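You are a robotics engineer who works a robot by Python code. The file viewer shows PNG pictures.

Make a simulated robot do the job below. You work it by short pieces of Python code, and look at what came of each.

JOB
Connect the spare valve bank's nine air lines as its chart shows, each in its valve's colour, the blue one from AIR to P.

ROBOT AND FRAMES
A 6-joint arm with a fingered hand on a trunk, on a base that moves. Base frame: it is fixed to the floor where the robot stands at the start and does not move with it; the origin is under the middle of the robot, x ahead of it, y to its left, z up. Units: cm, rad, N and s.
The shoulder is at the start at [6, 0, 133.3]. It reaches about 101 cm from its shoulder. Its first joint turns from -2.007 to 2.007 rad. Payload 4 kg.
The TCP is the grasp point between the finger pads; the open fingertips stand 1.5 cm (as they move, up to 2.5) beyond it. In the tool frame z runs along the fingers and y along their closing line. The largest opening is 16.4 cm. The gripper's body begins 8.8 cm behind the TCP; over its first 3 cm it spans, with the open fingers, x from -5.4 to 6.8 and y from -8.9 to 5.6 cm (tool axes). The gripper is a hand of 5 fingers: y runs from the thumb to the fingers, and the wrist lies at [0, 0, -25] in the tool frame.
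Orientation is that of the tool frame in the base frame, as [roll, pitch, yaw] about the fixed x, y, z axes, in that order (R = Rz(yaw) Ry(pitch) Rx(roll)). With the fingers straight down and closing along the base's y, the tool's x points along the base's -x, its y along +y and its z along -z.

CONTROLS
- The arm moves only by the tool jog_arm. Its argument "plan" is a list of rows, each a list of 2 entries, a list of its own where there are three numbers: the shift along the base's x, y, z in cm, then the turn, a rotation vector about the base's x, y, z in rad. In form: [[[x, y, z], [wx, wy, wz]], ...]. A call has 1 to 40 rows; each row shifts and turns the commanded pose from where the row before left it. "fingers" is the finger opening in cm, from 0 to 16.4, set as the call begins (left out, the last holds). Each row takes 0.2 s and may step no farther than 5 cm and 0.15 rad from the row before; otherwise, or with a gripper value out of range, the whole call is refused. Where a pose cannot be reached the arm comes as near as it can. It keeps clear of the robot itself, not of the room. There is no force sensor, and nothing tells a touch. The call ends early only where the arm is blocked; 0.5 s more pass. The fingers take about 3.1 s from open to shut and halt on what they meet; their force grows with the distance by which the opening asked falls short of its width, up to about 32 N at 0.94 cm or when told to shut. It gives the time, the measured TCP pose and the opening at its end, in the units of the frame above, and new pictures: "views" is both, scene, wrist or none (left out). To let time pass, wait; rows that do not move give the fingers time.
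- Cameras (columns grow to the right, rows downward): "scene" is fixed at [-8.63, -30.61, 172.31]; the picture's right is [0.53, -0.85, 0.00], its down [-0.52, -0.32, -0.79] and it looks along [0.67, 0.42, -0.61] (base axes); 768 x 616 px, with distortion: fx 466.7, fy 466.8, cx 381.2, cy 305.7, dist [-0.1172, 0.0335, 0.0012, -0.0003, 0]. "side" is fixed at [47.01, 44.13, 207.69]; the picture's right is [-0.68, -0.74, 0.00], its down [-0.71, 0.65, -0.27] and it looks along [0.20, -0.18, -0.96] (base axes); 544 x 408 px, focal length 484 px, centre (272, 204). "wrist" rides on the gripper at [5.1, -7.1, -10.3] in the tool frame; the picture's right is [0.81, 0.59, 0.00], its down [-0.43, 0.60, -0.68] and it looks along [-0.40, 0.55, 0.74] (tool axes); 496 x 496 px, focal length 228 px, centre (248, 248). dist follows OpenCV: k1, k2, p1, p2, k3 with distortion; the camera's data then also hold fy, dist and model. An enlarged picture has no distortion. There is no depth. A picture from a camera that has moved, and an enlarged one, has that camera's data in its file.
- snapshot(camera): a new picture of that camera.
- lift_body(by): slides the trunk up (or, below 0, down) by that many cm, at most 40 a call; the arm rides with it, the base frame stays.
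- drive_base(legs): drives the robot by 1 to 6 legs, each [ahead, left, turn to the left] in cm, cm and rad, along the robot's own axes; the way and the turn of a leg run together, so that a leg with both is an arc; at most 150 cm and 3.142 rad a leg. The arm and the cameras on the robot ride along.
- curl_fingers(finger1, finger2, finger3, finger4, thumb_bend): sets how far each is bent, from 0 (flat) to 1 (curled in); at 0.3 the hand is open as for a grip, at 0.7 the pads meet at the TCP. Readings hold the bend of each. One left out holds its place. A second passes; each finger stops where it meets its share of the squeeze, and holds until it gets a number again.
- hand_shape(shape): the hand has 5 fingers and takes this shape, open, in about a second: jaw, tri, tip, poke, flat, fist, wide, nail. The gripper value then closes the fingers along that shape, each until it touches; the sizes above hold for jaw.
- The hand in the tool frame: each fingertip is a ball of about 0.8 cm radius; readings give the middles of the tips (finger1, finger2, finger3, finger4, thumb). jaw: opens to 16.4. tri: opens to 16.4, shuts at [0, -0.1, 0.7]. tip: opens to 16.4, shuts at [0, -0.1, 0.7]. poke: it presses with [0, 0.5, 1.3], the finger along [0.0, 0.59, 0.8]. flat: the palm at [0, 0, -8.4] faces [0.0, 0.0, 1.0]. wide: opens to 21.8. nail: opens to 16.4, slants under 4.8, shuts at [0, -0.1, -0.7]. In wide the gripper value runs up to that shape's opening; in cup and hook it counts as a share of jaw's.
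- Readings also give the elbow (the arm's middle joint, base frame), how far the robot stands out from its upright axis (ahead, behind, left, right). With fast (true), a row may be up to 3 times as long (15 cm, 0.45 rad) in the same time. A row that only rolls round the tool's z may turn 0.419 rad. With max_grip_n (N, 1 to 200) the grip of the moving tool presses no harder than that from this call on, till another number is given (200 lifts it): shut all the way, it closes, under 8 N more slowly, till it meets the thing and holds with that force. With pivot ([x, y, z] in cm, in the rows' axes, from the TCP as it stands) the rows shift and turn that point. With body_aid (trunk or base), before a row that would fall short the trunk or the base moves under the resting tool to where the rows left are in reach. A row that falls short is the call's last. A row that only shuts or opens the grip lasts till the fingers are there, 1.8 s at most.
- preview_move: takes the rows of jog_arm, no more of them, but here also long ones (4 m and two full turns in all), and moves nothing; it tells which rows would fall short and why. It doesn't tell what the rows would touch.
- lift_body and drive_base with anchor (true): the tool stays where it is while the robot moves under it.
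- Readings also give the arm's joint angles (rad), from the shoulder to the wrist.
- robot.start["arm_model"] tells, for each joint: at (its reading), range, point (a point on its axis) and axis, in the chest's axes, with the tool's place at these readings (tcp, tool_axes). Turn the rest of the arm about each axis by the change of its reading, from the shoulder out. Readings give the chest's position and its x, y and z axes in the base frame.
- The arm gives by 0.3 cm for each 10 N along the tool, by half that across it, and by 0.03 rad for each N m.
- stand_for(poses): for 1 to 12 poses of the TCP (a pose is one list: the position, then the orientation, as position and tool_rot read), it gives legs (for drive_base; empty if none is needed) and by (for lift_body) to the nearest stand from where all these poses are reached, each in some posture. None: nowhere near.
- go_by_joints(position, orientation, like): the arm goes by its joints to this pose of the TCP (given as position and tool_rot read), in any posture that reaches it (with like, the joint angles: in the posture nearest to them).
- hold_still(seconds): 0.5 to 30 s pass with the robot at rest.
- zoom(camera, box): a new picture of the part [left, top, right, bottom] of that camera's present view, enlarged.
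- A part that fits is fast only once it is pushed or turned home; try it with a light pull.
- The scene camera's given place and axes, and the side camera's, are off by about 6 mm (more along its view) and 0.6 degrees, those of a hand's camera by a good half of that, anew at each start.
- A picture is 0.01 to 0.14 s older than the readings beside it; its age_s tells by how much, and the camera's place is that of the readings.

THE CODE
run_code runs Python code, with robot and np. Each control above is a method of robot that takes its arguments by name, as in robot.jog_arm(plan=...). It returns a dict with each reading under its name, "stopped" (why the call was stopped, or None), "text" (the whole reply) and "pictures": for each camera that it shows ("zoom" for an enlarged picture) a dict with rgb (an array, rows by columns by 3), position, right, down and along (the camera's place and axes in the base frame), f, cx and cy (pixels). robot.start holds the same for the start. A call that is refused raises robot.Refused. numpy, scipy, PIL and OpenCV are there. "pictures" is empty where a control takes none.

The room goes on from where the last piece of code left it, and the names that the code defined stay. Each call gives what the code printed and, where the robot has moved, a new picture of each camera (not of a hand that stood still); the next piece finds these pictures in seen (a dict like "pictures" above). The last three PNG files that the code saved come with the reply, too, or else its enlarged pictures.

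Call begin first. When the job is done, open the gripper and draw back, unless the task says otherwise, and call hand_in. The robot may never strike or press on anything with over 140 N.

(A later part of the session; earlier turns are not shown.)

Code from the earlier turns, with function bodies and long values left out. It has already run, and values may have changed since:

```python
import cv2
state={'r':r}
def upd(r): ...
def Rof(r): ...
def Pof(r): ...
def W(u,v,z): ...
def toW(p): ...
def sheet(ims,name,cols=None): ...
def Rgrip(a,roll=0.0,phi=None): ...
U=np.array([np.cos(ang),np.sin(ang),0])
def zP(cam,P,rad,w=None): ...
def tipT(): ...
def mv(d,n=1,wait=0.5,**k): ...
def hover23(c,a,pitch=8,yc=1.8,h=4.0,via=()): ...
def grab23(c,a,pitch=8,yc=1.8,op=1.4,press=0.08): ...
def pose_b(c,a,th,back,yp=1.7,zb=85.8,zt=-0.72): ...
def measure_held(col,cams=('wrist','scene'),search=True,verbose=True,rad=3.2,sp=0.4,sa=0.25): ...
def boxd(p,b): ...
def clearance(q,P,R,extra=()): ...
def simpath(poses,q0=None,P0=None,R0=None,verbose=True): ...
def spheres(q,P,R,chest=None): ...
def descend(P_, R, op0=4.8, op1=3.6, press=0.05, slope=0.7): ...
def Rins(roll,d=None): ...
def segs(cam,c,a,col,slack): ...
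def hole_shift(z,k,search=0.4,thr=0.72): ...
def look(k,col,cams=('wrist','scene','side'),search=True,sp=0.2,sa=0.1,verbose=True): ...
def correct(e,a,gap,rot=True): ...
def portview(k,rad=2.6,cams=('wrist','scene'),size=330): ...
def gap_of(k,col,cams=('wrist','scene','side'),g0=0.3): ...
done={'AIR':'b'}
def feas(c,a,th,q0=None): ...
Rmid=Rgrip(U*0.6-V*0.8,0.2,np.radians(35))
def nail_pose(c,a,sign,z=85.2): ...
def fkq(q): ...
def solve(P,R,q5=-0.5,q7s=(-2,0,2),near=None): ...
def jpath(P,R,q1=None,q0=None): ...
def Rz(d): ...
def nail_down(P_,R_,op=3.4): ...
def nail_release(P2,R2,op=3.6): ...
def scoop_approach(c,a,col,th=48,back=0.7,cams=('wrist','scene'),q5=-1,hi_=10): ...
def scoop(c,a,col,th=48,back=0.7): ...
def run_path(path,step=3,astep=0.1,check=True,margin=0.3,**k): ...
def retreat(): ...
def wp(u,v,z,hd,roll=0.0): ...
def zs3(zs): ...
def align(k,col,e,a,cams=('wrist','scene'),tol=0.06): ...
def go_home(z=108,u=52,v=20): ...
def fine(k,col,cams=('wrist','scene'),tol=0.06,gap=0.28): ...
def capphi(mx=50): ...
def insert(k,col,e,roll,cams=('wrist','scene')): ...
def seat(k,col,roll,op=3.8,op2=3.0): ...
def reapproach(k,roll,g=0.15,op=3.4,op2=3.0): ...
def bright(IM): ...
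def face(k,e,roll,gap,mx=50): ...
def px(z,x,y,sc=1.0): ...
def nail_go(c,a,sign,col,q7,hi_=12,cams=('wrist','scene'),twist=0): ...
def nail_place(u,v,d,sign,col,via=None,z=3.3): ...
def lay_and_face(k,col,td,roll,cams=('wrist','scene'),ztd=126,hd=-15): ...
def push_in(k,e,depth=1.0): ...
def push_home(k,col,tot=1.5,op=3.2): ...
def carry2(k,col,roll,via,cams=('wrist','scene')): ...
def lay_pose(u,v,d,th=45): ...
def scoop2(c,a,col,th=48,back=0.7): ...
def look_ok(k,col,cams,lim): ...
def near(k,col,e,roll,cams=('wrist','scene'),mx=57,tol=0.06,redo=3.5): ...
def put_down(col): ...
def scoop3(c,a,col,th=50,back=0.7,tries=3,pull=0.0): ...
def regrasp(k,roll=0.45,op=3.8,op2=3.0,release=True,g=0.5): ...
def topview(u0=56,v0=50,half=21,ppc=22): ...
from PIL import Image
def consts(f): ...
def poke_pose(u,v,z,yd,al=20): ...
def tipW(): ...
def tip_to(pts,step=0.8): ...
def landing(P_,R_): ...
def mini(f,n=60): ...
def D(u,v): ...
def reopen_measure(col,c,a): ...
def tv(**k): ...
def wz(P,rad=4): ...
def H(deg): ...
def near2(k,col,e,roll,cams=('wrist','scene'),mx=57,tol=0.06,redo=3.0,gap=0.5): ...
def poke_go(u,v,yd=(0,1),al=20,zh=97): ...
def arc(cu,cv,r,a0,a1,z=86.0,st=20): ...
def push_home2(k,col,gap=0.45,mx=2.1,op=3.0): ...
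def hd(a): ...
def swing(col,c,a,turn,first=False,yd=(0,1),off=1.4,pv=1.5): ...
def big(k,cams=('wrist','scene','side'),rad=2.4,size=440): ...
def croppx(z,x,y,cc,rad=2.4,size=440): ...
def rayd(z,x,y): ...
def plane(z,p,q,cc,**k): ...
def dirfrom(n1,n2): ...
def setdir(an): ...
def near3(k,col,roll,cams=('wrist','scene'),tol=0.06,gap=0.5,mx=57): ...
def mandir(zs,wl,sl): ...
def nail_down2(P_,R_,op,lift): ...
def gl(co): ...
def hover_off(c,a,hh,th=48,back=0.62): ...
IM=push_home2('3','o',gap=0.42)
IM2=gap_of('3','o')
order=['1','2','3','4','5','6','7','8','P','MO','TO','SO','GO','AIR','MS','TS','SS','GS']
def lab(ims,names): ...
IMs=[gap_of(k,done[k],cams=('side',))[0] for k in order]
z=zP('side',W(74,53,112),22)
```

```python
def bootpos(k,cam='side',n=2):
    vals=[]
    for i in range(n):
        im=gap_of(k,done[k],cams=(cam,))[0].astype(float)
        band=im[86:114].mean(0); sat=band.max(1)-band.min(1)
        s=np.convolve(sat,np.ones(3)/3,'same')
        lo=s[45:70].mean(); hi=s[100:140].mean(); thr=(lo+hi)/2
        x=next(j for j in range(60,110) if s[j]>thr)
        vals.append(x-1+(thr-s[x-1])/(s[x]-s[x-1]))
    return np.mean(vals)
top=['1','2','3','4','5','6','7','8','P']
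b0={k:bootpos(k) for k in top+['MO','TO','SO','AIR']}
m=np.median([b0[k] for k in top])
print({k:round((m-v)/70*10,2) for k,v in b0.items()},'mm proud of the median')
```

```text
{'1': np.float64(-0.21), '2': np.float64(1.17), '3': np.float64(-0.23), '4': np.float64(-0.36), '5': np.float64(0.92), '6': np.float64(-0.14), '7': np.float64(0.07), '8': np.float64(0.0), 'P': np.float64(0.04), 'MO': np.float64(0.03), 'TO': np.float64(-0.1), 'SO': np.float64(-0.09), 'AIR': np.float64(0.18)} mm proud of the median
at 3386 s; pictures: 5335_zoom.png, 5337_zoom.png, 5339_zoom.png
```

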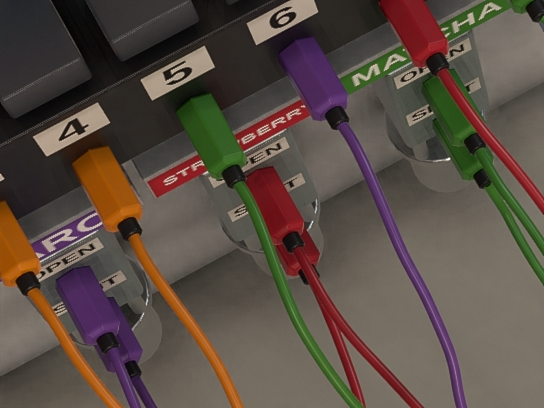

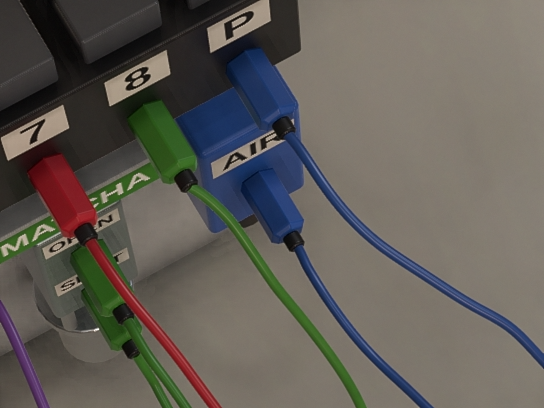

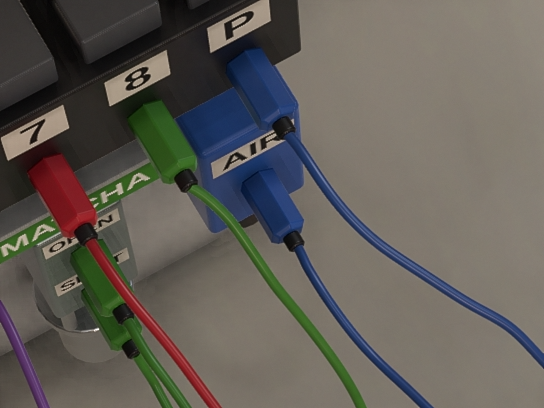

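```python
mv((0,0,0),1,fingers=3.0); upd(robot.hold_still(seconds=3))
Rr=Rgrip(U,0.04,np.radians(25))
path=[(W(52,36,119),Rmid),(W(60,52.1,120),Rr)]
simpath(path)
run_path(path,step=3,astep=0.07)
reapproach('5',0.04,g=0.12,op=2.9,op2=2.8)
print(state['r']['joint angles'])
sheet(bright(portview('5',rad=6,size=520,cams=('wrist','scene','side'))),'h.png',3)
```

```text
q [-0.27  0.11  0.    2.16 -1.11  1.18 -1.21] worst 0.00 maxstep 0.07 min|q6| 1.01 clear 16.8 wrist-shelf
  q [-0.29  0.04  0.    2.32 -2.11  0.55 -0.77] worst 0.00 maxstep 0.14 min|q6| 0.55 clear 14.9 tip4-bank
[-0.145, 0.463, 0.0, 1.96, -2.405, 0.513, -0.553]
at 3405 s; pictures: scene, wrist, side, h.png
```

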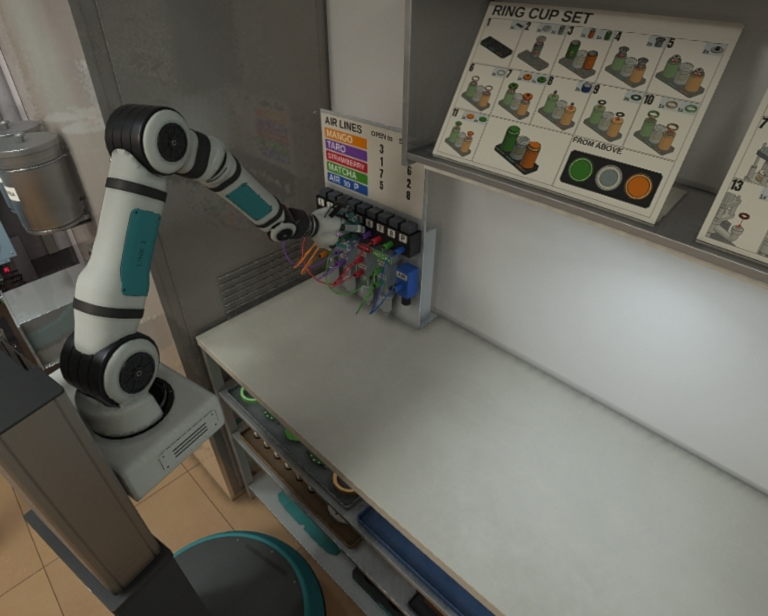

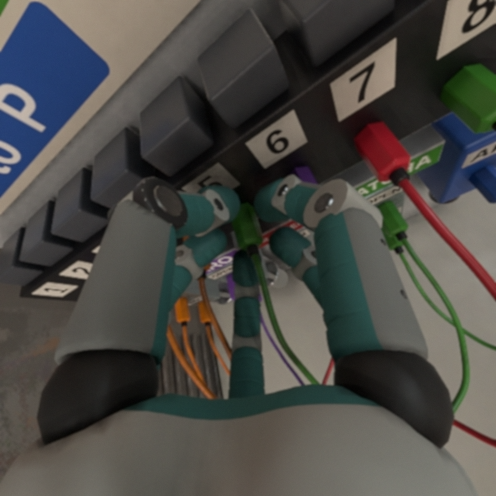

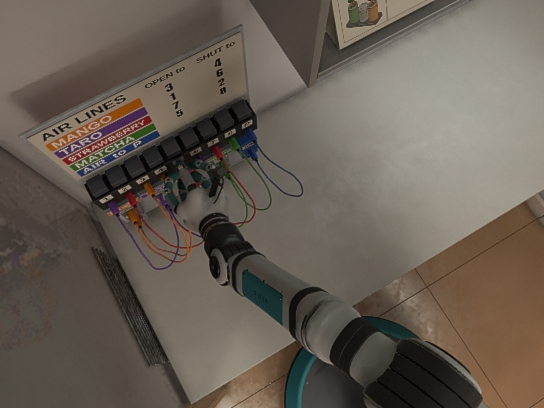

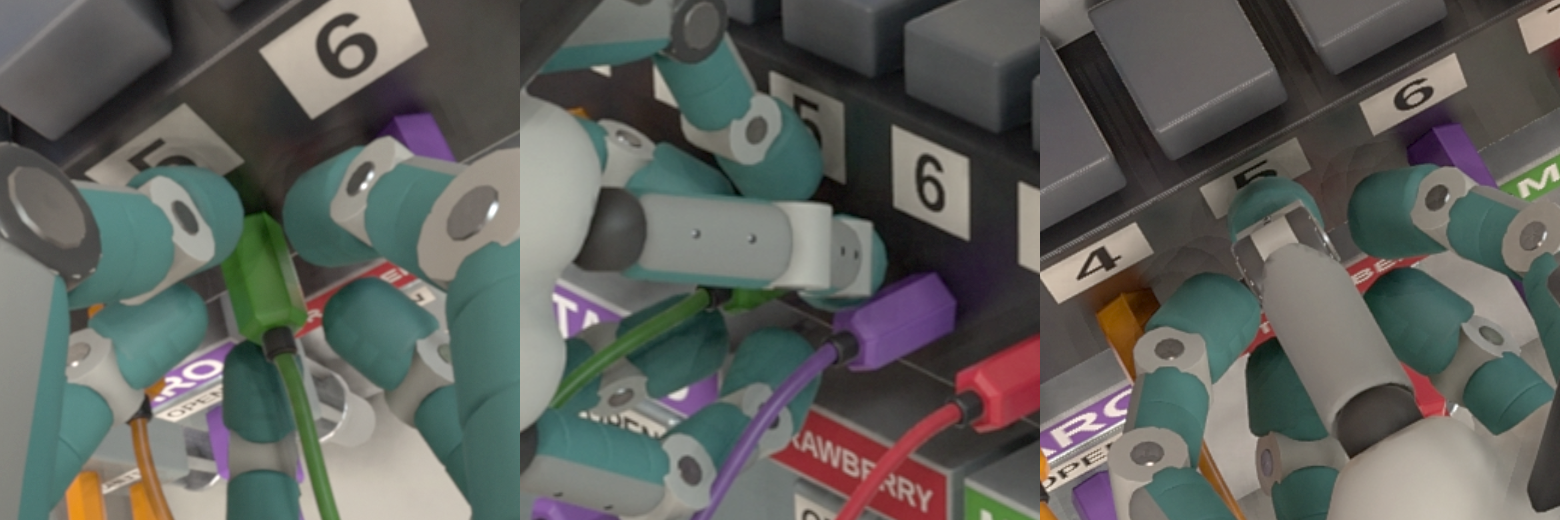

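```python
def repress(k,n=3):
    r=mv((0,0,0),1,fingers=0,max_grip_n=22); P0=Pof(r)
    print('grip',r['gripper_width'],toW(P0-state['Pc']))
    o=[]
    for i in range(n):
        r=mv(0.3*U,2); o.append(toW(Pof(r)-P0).round(2))
    print(*o)
    mv(-max(0.1,n*0.3-max(o[-1][0],0.1)-0.15)*U,2)
    mv((0,0,0),2,fingers=2.8,max_grip_n=8)
    mv(W(-1.2,0,0.35),2,wait=0); mv(W(-3,0,2.3),3,wait=0); mv(W(-4,0,3),3,wait=0); mv(W(-9,0,1),4)
repress('5')
b1={k:bootpos(k,n=1) for k in top}
print({k:float(round((m-v)/7,2)) for k,v in b1.items()})
```

```text
grip 1.31 [ 0.09 -0.    0.16]
[0.03 0.04 0.  ] [ 0.08  0.08 -0.02] [ 0.24  0.07 -0.05]
{'1': -0.21, '2': 1.1, '3': -0.23, '4': 0.17, '5': -0.66, '6': -0.17, '7': 0.06, '8': 0.01, 'P': 0.03}
at 3419 s; pictures: scene, wrist, side, 5384_zoom.png, 5386_zoom.png, 5388_zoom.png
```

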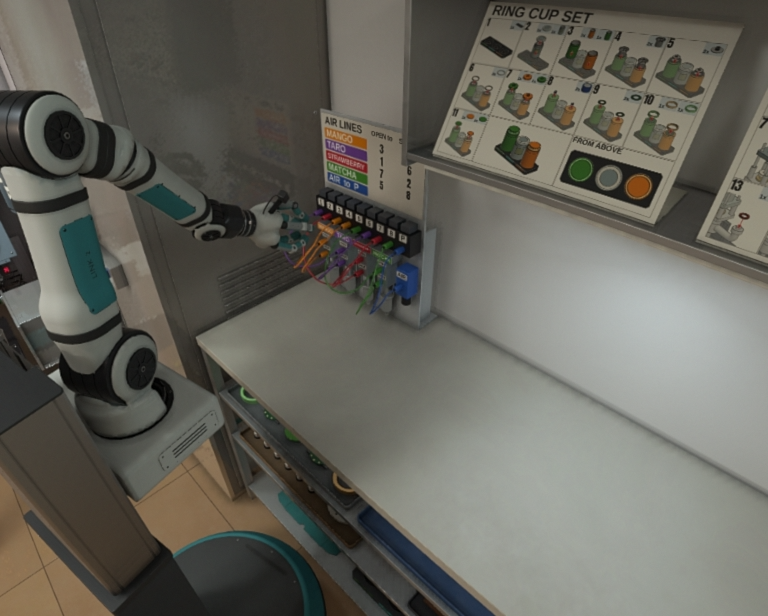

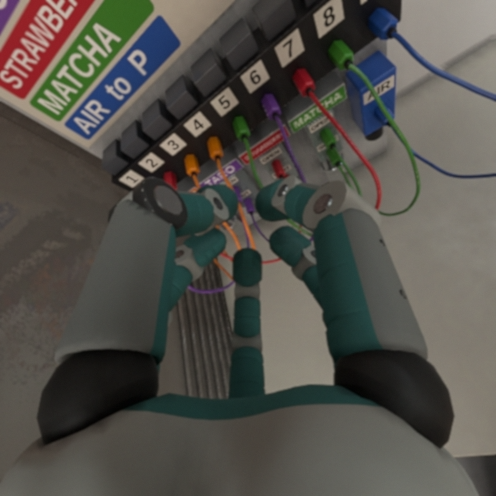

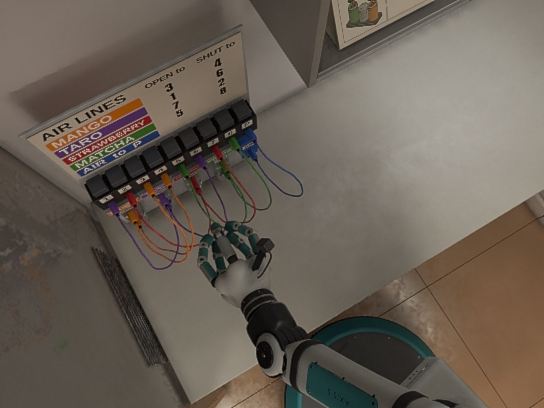

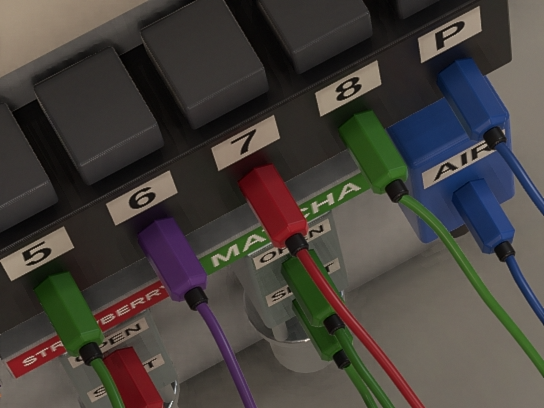

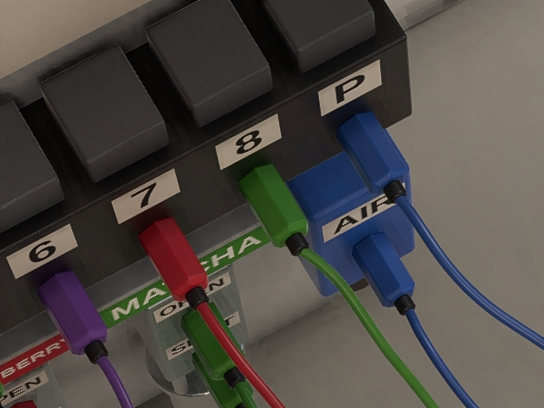

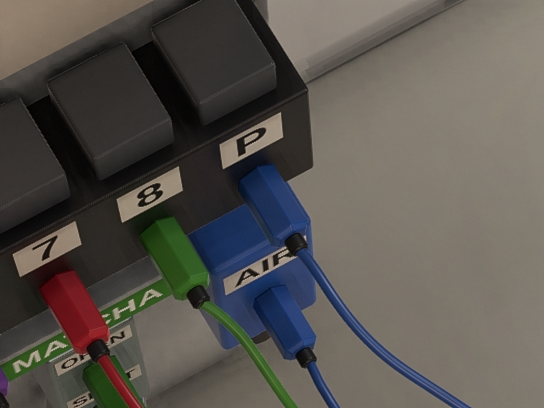

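```python
Rr=Rgrip(U,-0.03,np.radians(25))
run_path([(W(61,64.1,120),Rr)],step=3,astep=0.07); print(state['cl'])
reapproach('2',-0.03,g=0.12,op=2.8,op2=2.8)
print(state['r']['joint angles'],state['cl'])
sheet(bright(portview('2',rad=6,size=520,cams=('wrist','scene','side'))),'h.png',3)
```

```text
(8.36799618670577, 'palm', 'fridge')
[-0.34, 0.564, 0.0, 1.782, -2.044, 0.545, -0.749] (1.814973355466276, 'tip4', 'bank')
at 3430 s; pictures: scene, wrist, side, h.png
```

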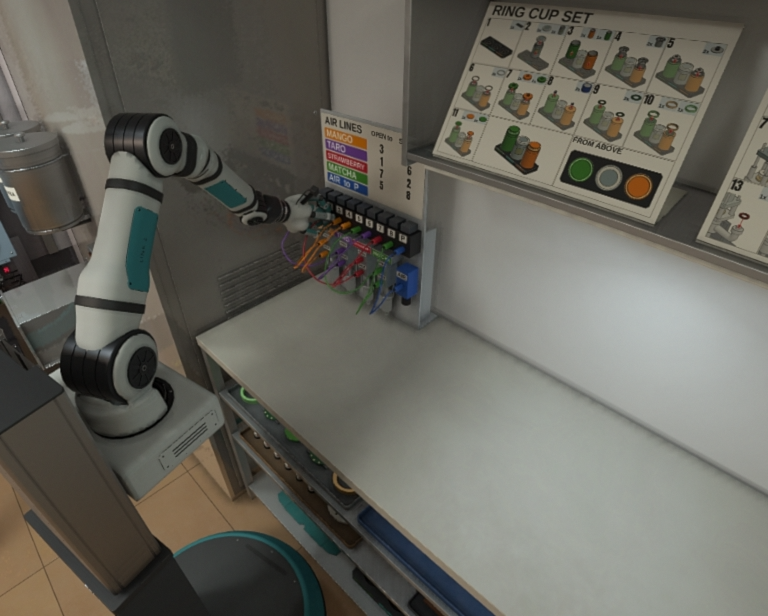

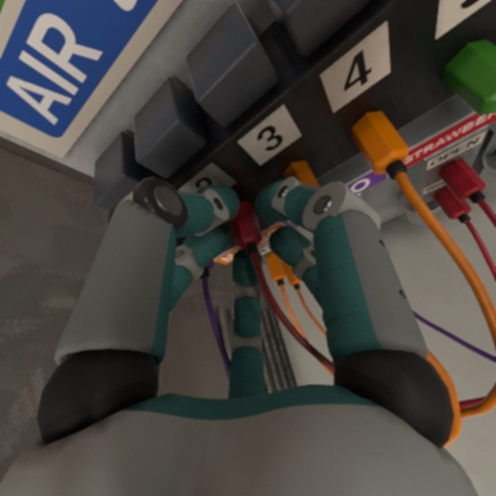

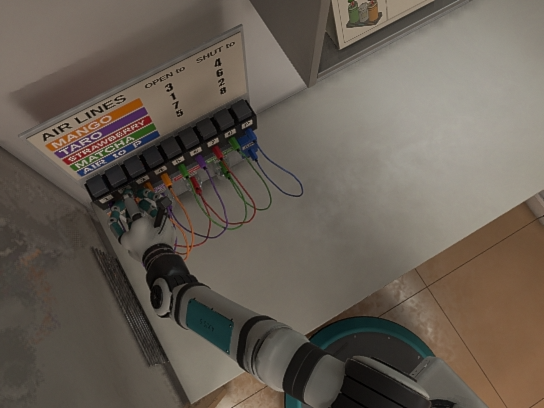

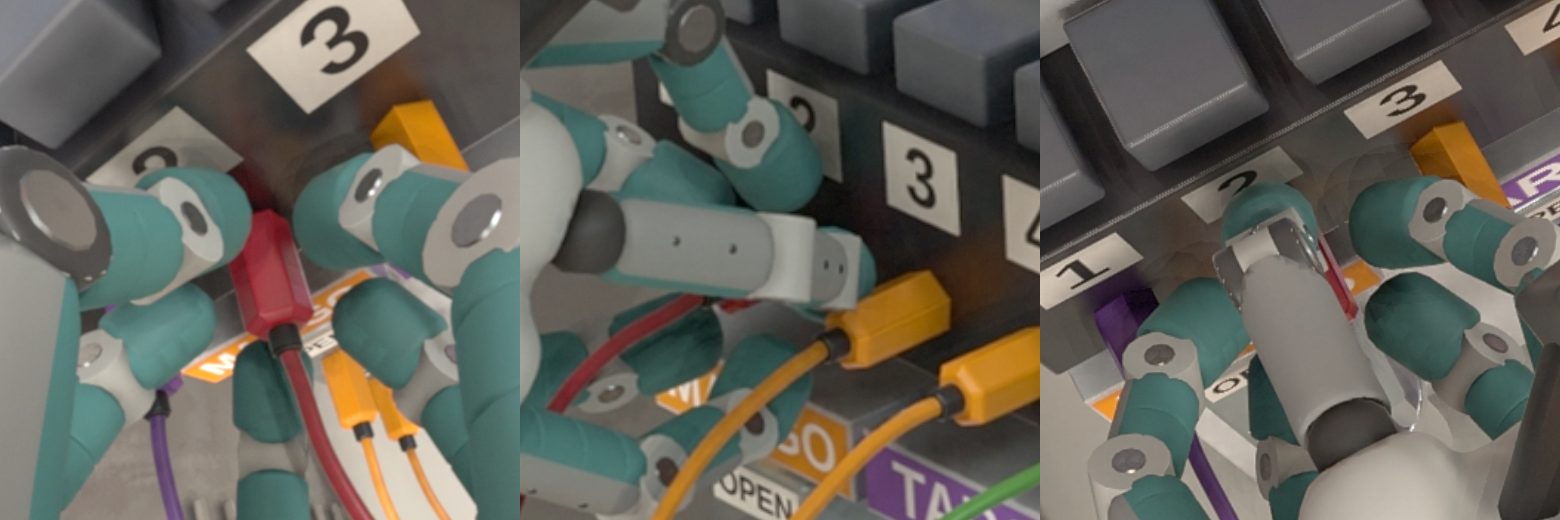

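```python
repress('2')
b1={k:bootpos(k,n=1) for k in top}
print({k:float(round((m-v)/7,2)) for k,v in b1.items()})
IMs=[gap_of(k,done[k],cams=('side',))[0] for k in top[:8]]+[gap_of(k,done[k],cams=('scene',))[0] for k in top[:8]]
sheet(lab(bright(IMs),top[:8]*2),'h.png',4)
```

```text
grip 0.99 [ 0.01 -0.08  0.22]
[0.03 0.03 0.02] [ 0.12 -0.09 -0.07] [0.26 0.02 0.07]
{'1': -0.35, '2': -0.75, '3': -0.09, '4': 0.2, '5': -0.64, '6': -0.08, '7': 0.06, '8': -0.01, 'P': 0.03}
at 3443 s; pictures: scene, wrist, side, h.png
```

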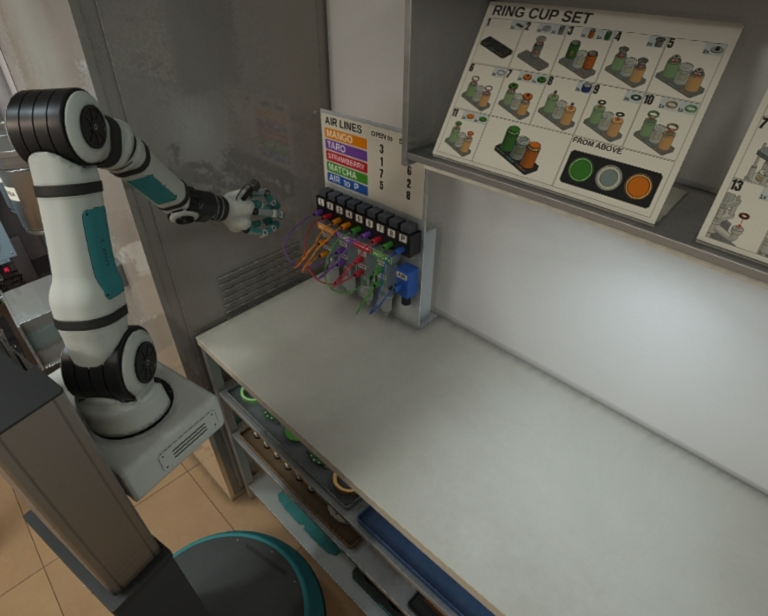

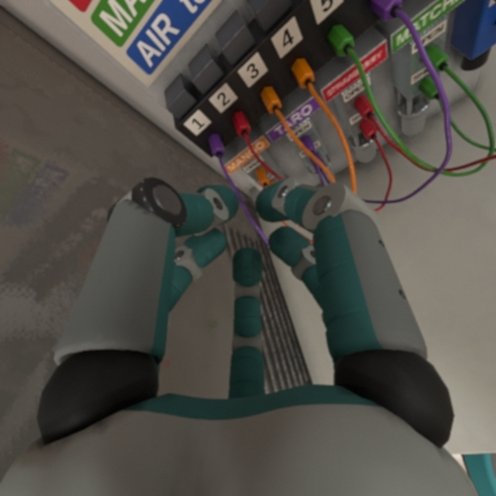

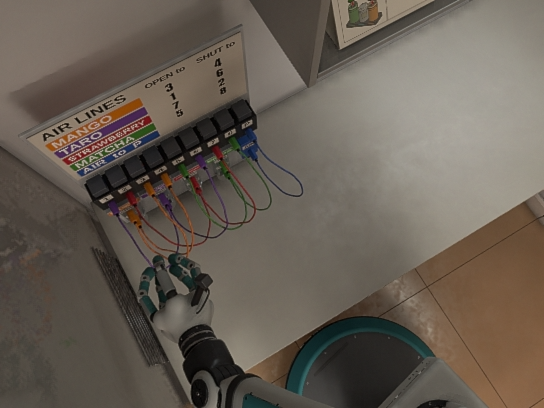

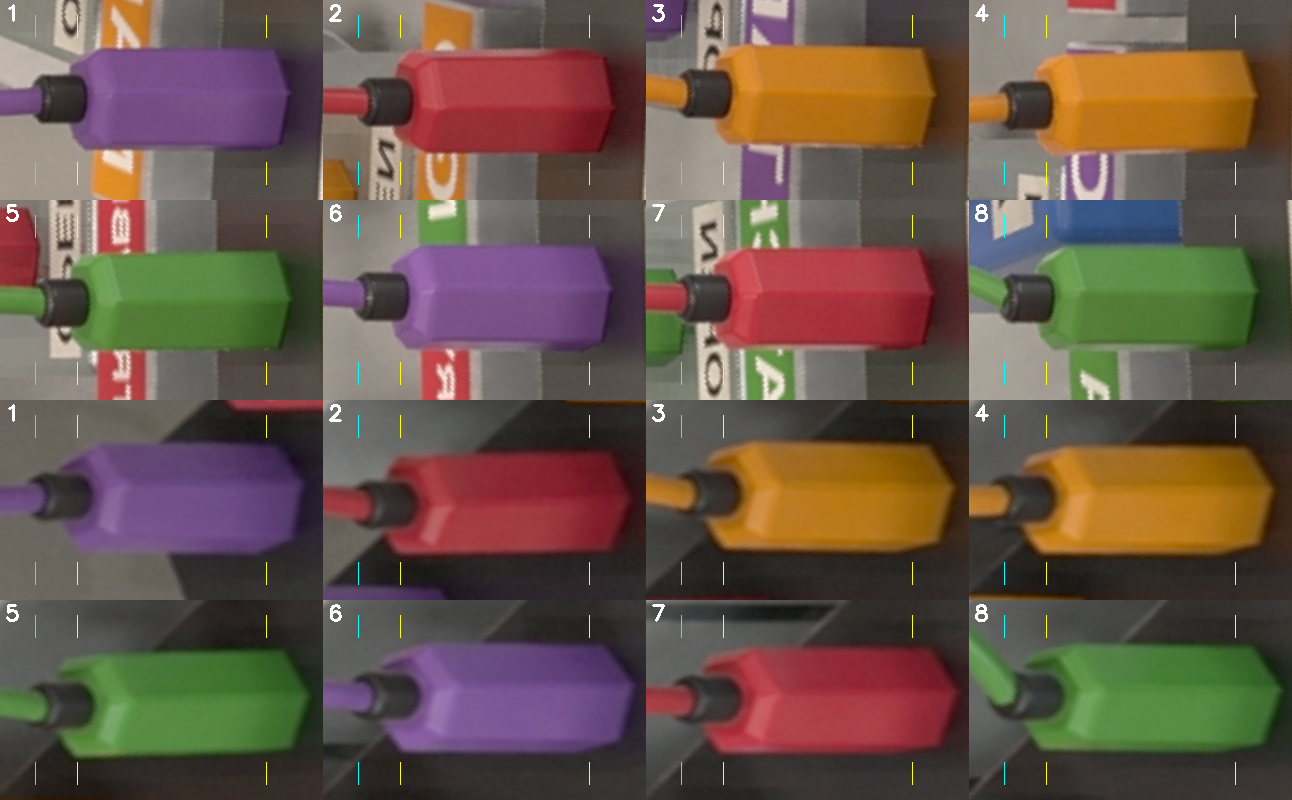

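```python
z=zP('scene',W(70,53,106),21)
Image.fromarray(bright([z['rgb']])[0]).resize((1152,924),Image.LANCZOS).save('h2.png')
go_home(u=46,v=10,z=114)
mv((0,0,0),1,fingers=16.4); upd(robot.hold_still(seconds=12))
print(state['r']['gripper_width'],toW(Pof(state['r'])))
b2={k:bootpos(k,n=1) for k in top+['MO','TO','SO','AIR']}
print({k:float(round((m-v)/7,2)) for k,v in b2.items()})
IMs=[gap_of(k,done[k],cams=('side',))[0] for k in order]
sheet(lab(bright(IMs),order),'h.png',4)
```

```text
16.39 [ 46.14   9.83 114.18]
{'1': -0.25, '2': -0.64, '3': -0.01, '4': 0.25, '5': -0.6, '6': -0.08, '7': 0.07, '8': 0.01, 'P': 0.04, 'MO': 0.01, 'TO': -0.08, 'SO': -0.15, 'AIR': 0.18}
at 3465 s; pictures: scene, wrist, side, h2.png, h.png
```

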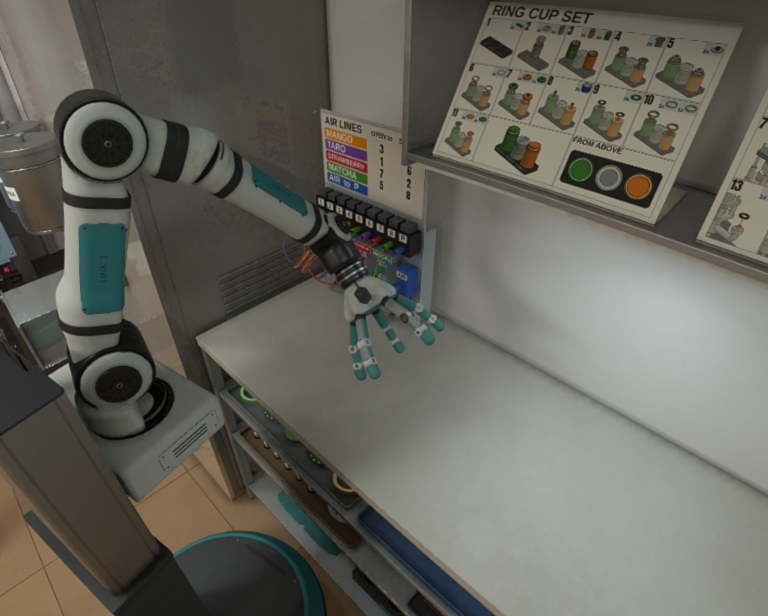

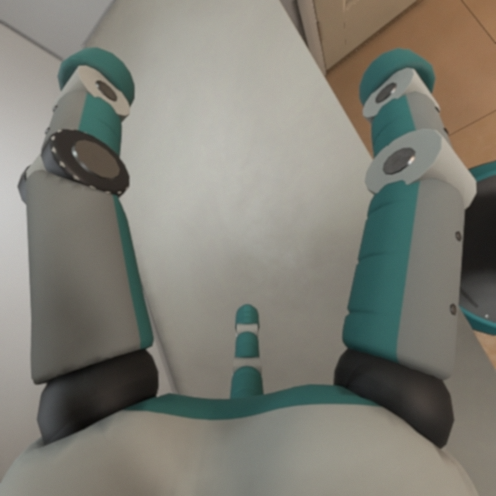

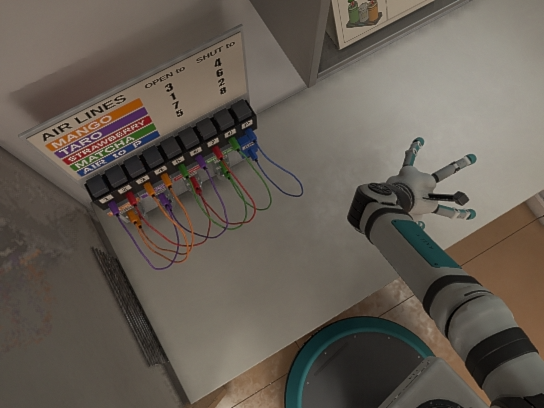

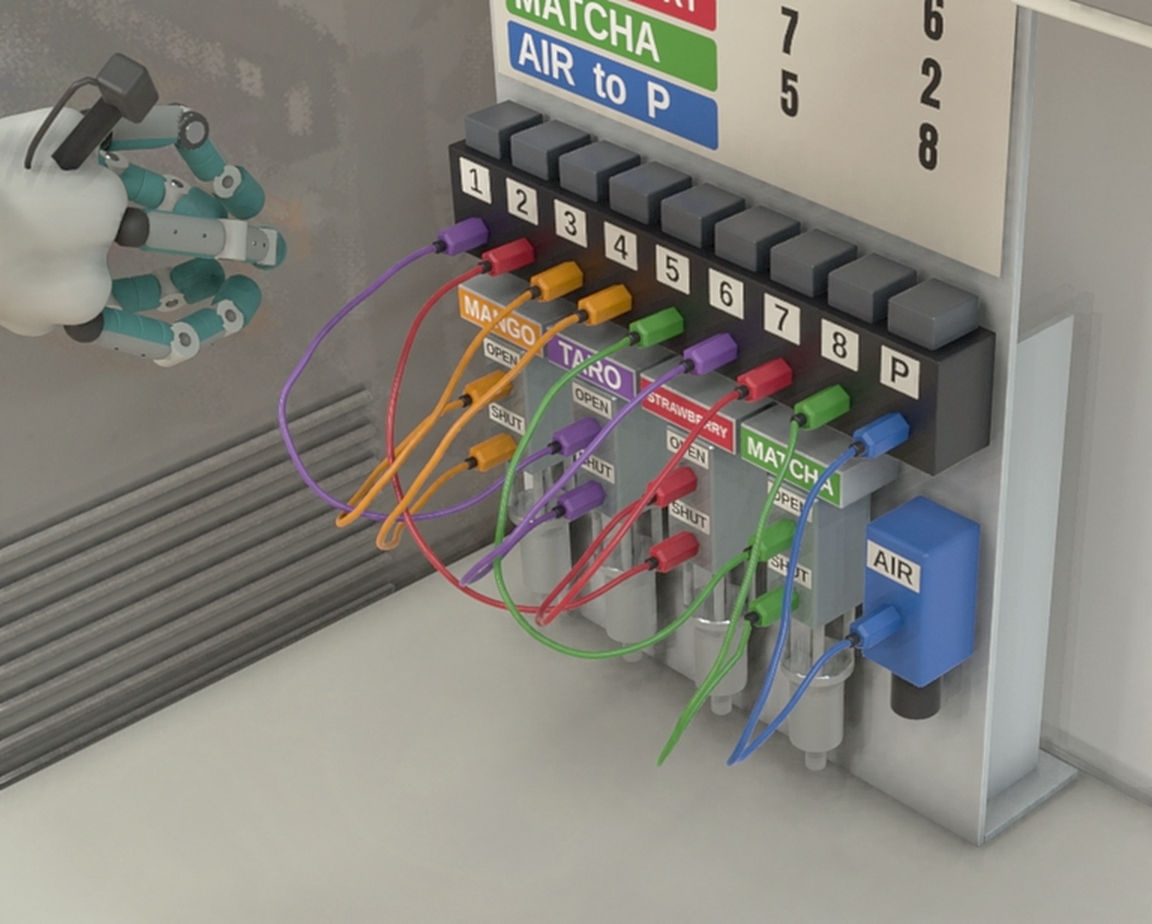

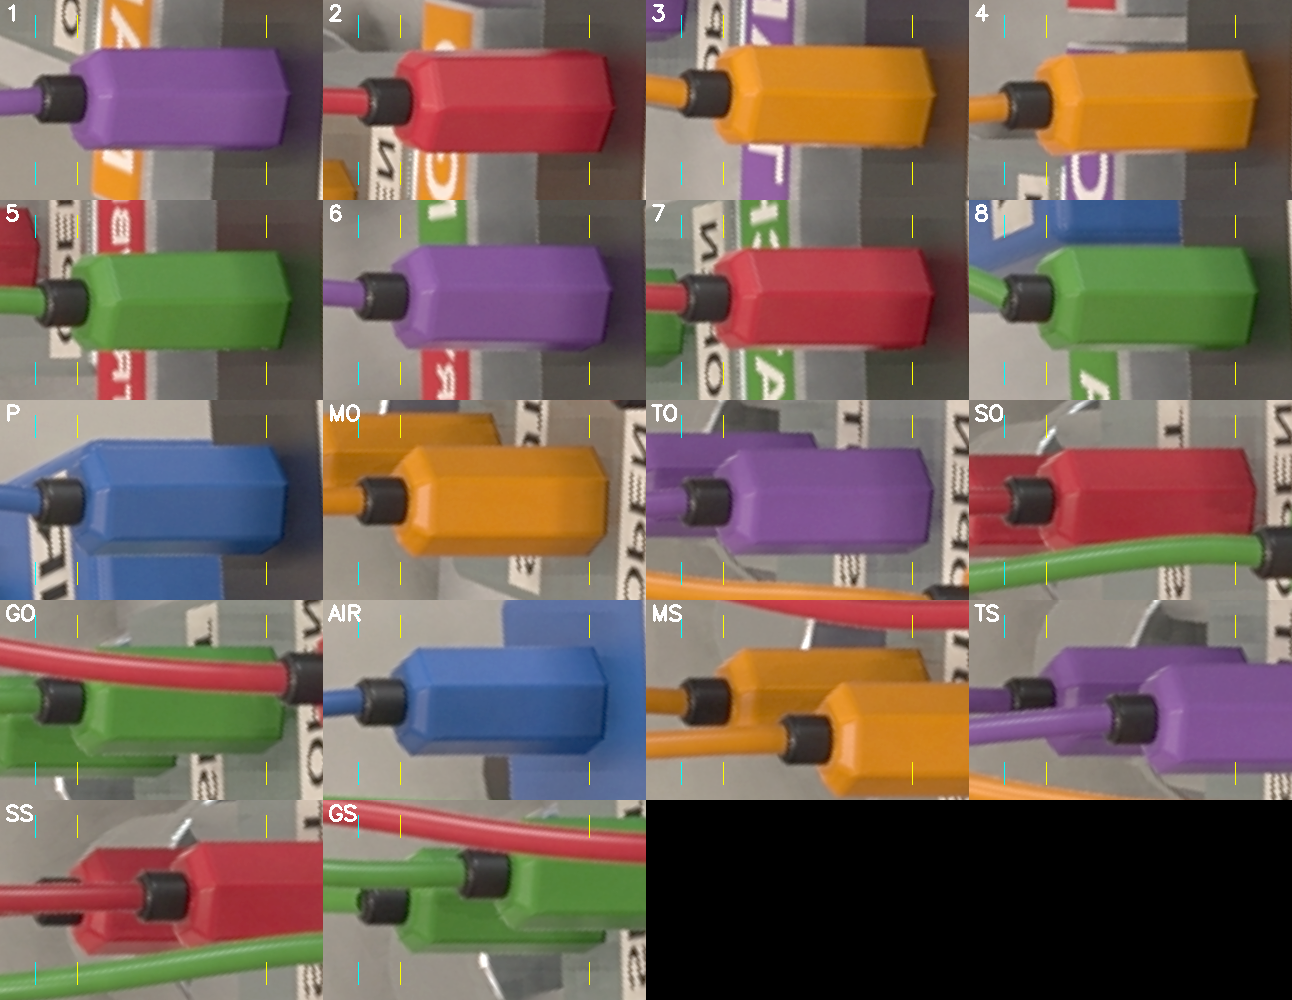

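Request:
hand_in()

```text
Handed in.
```

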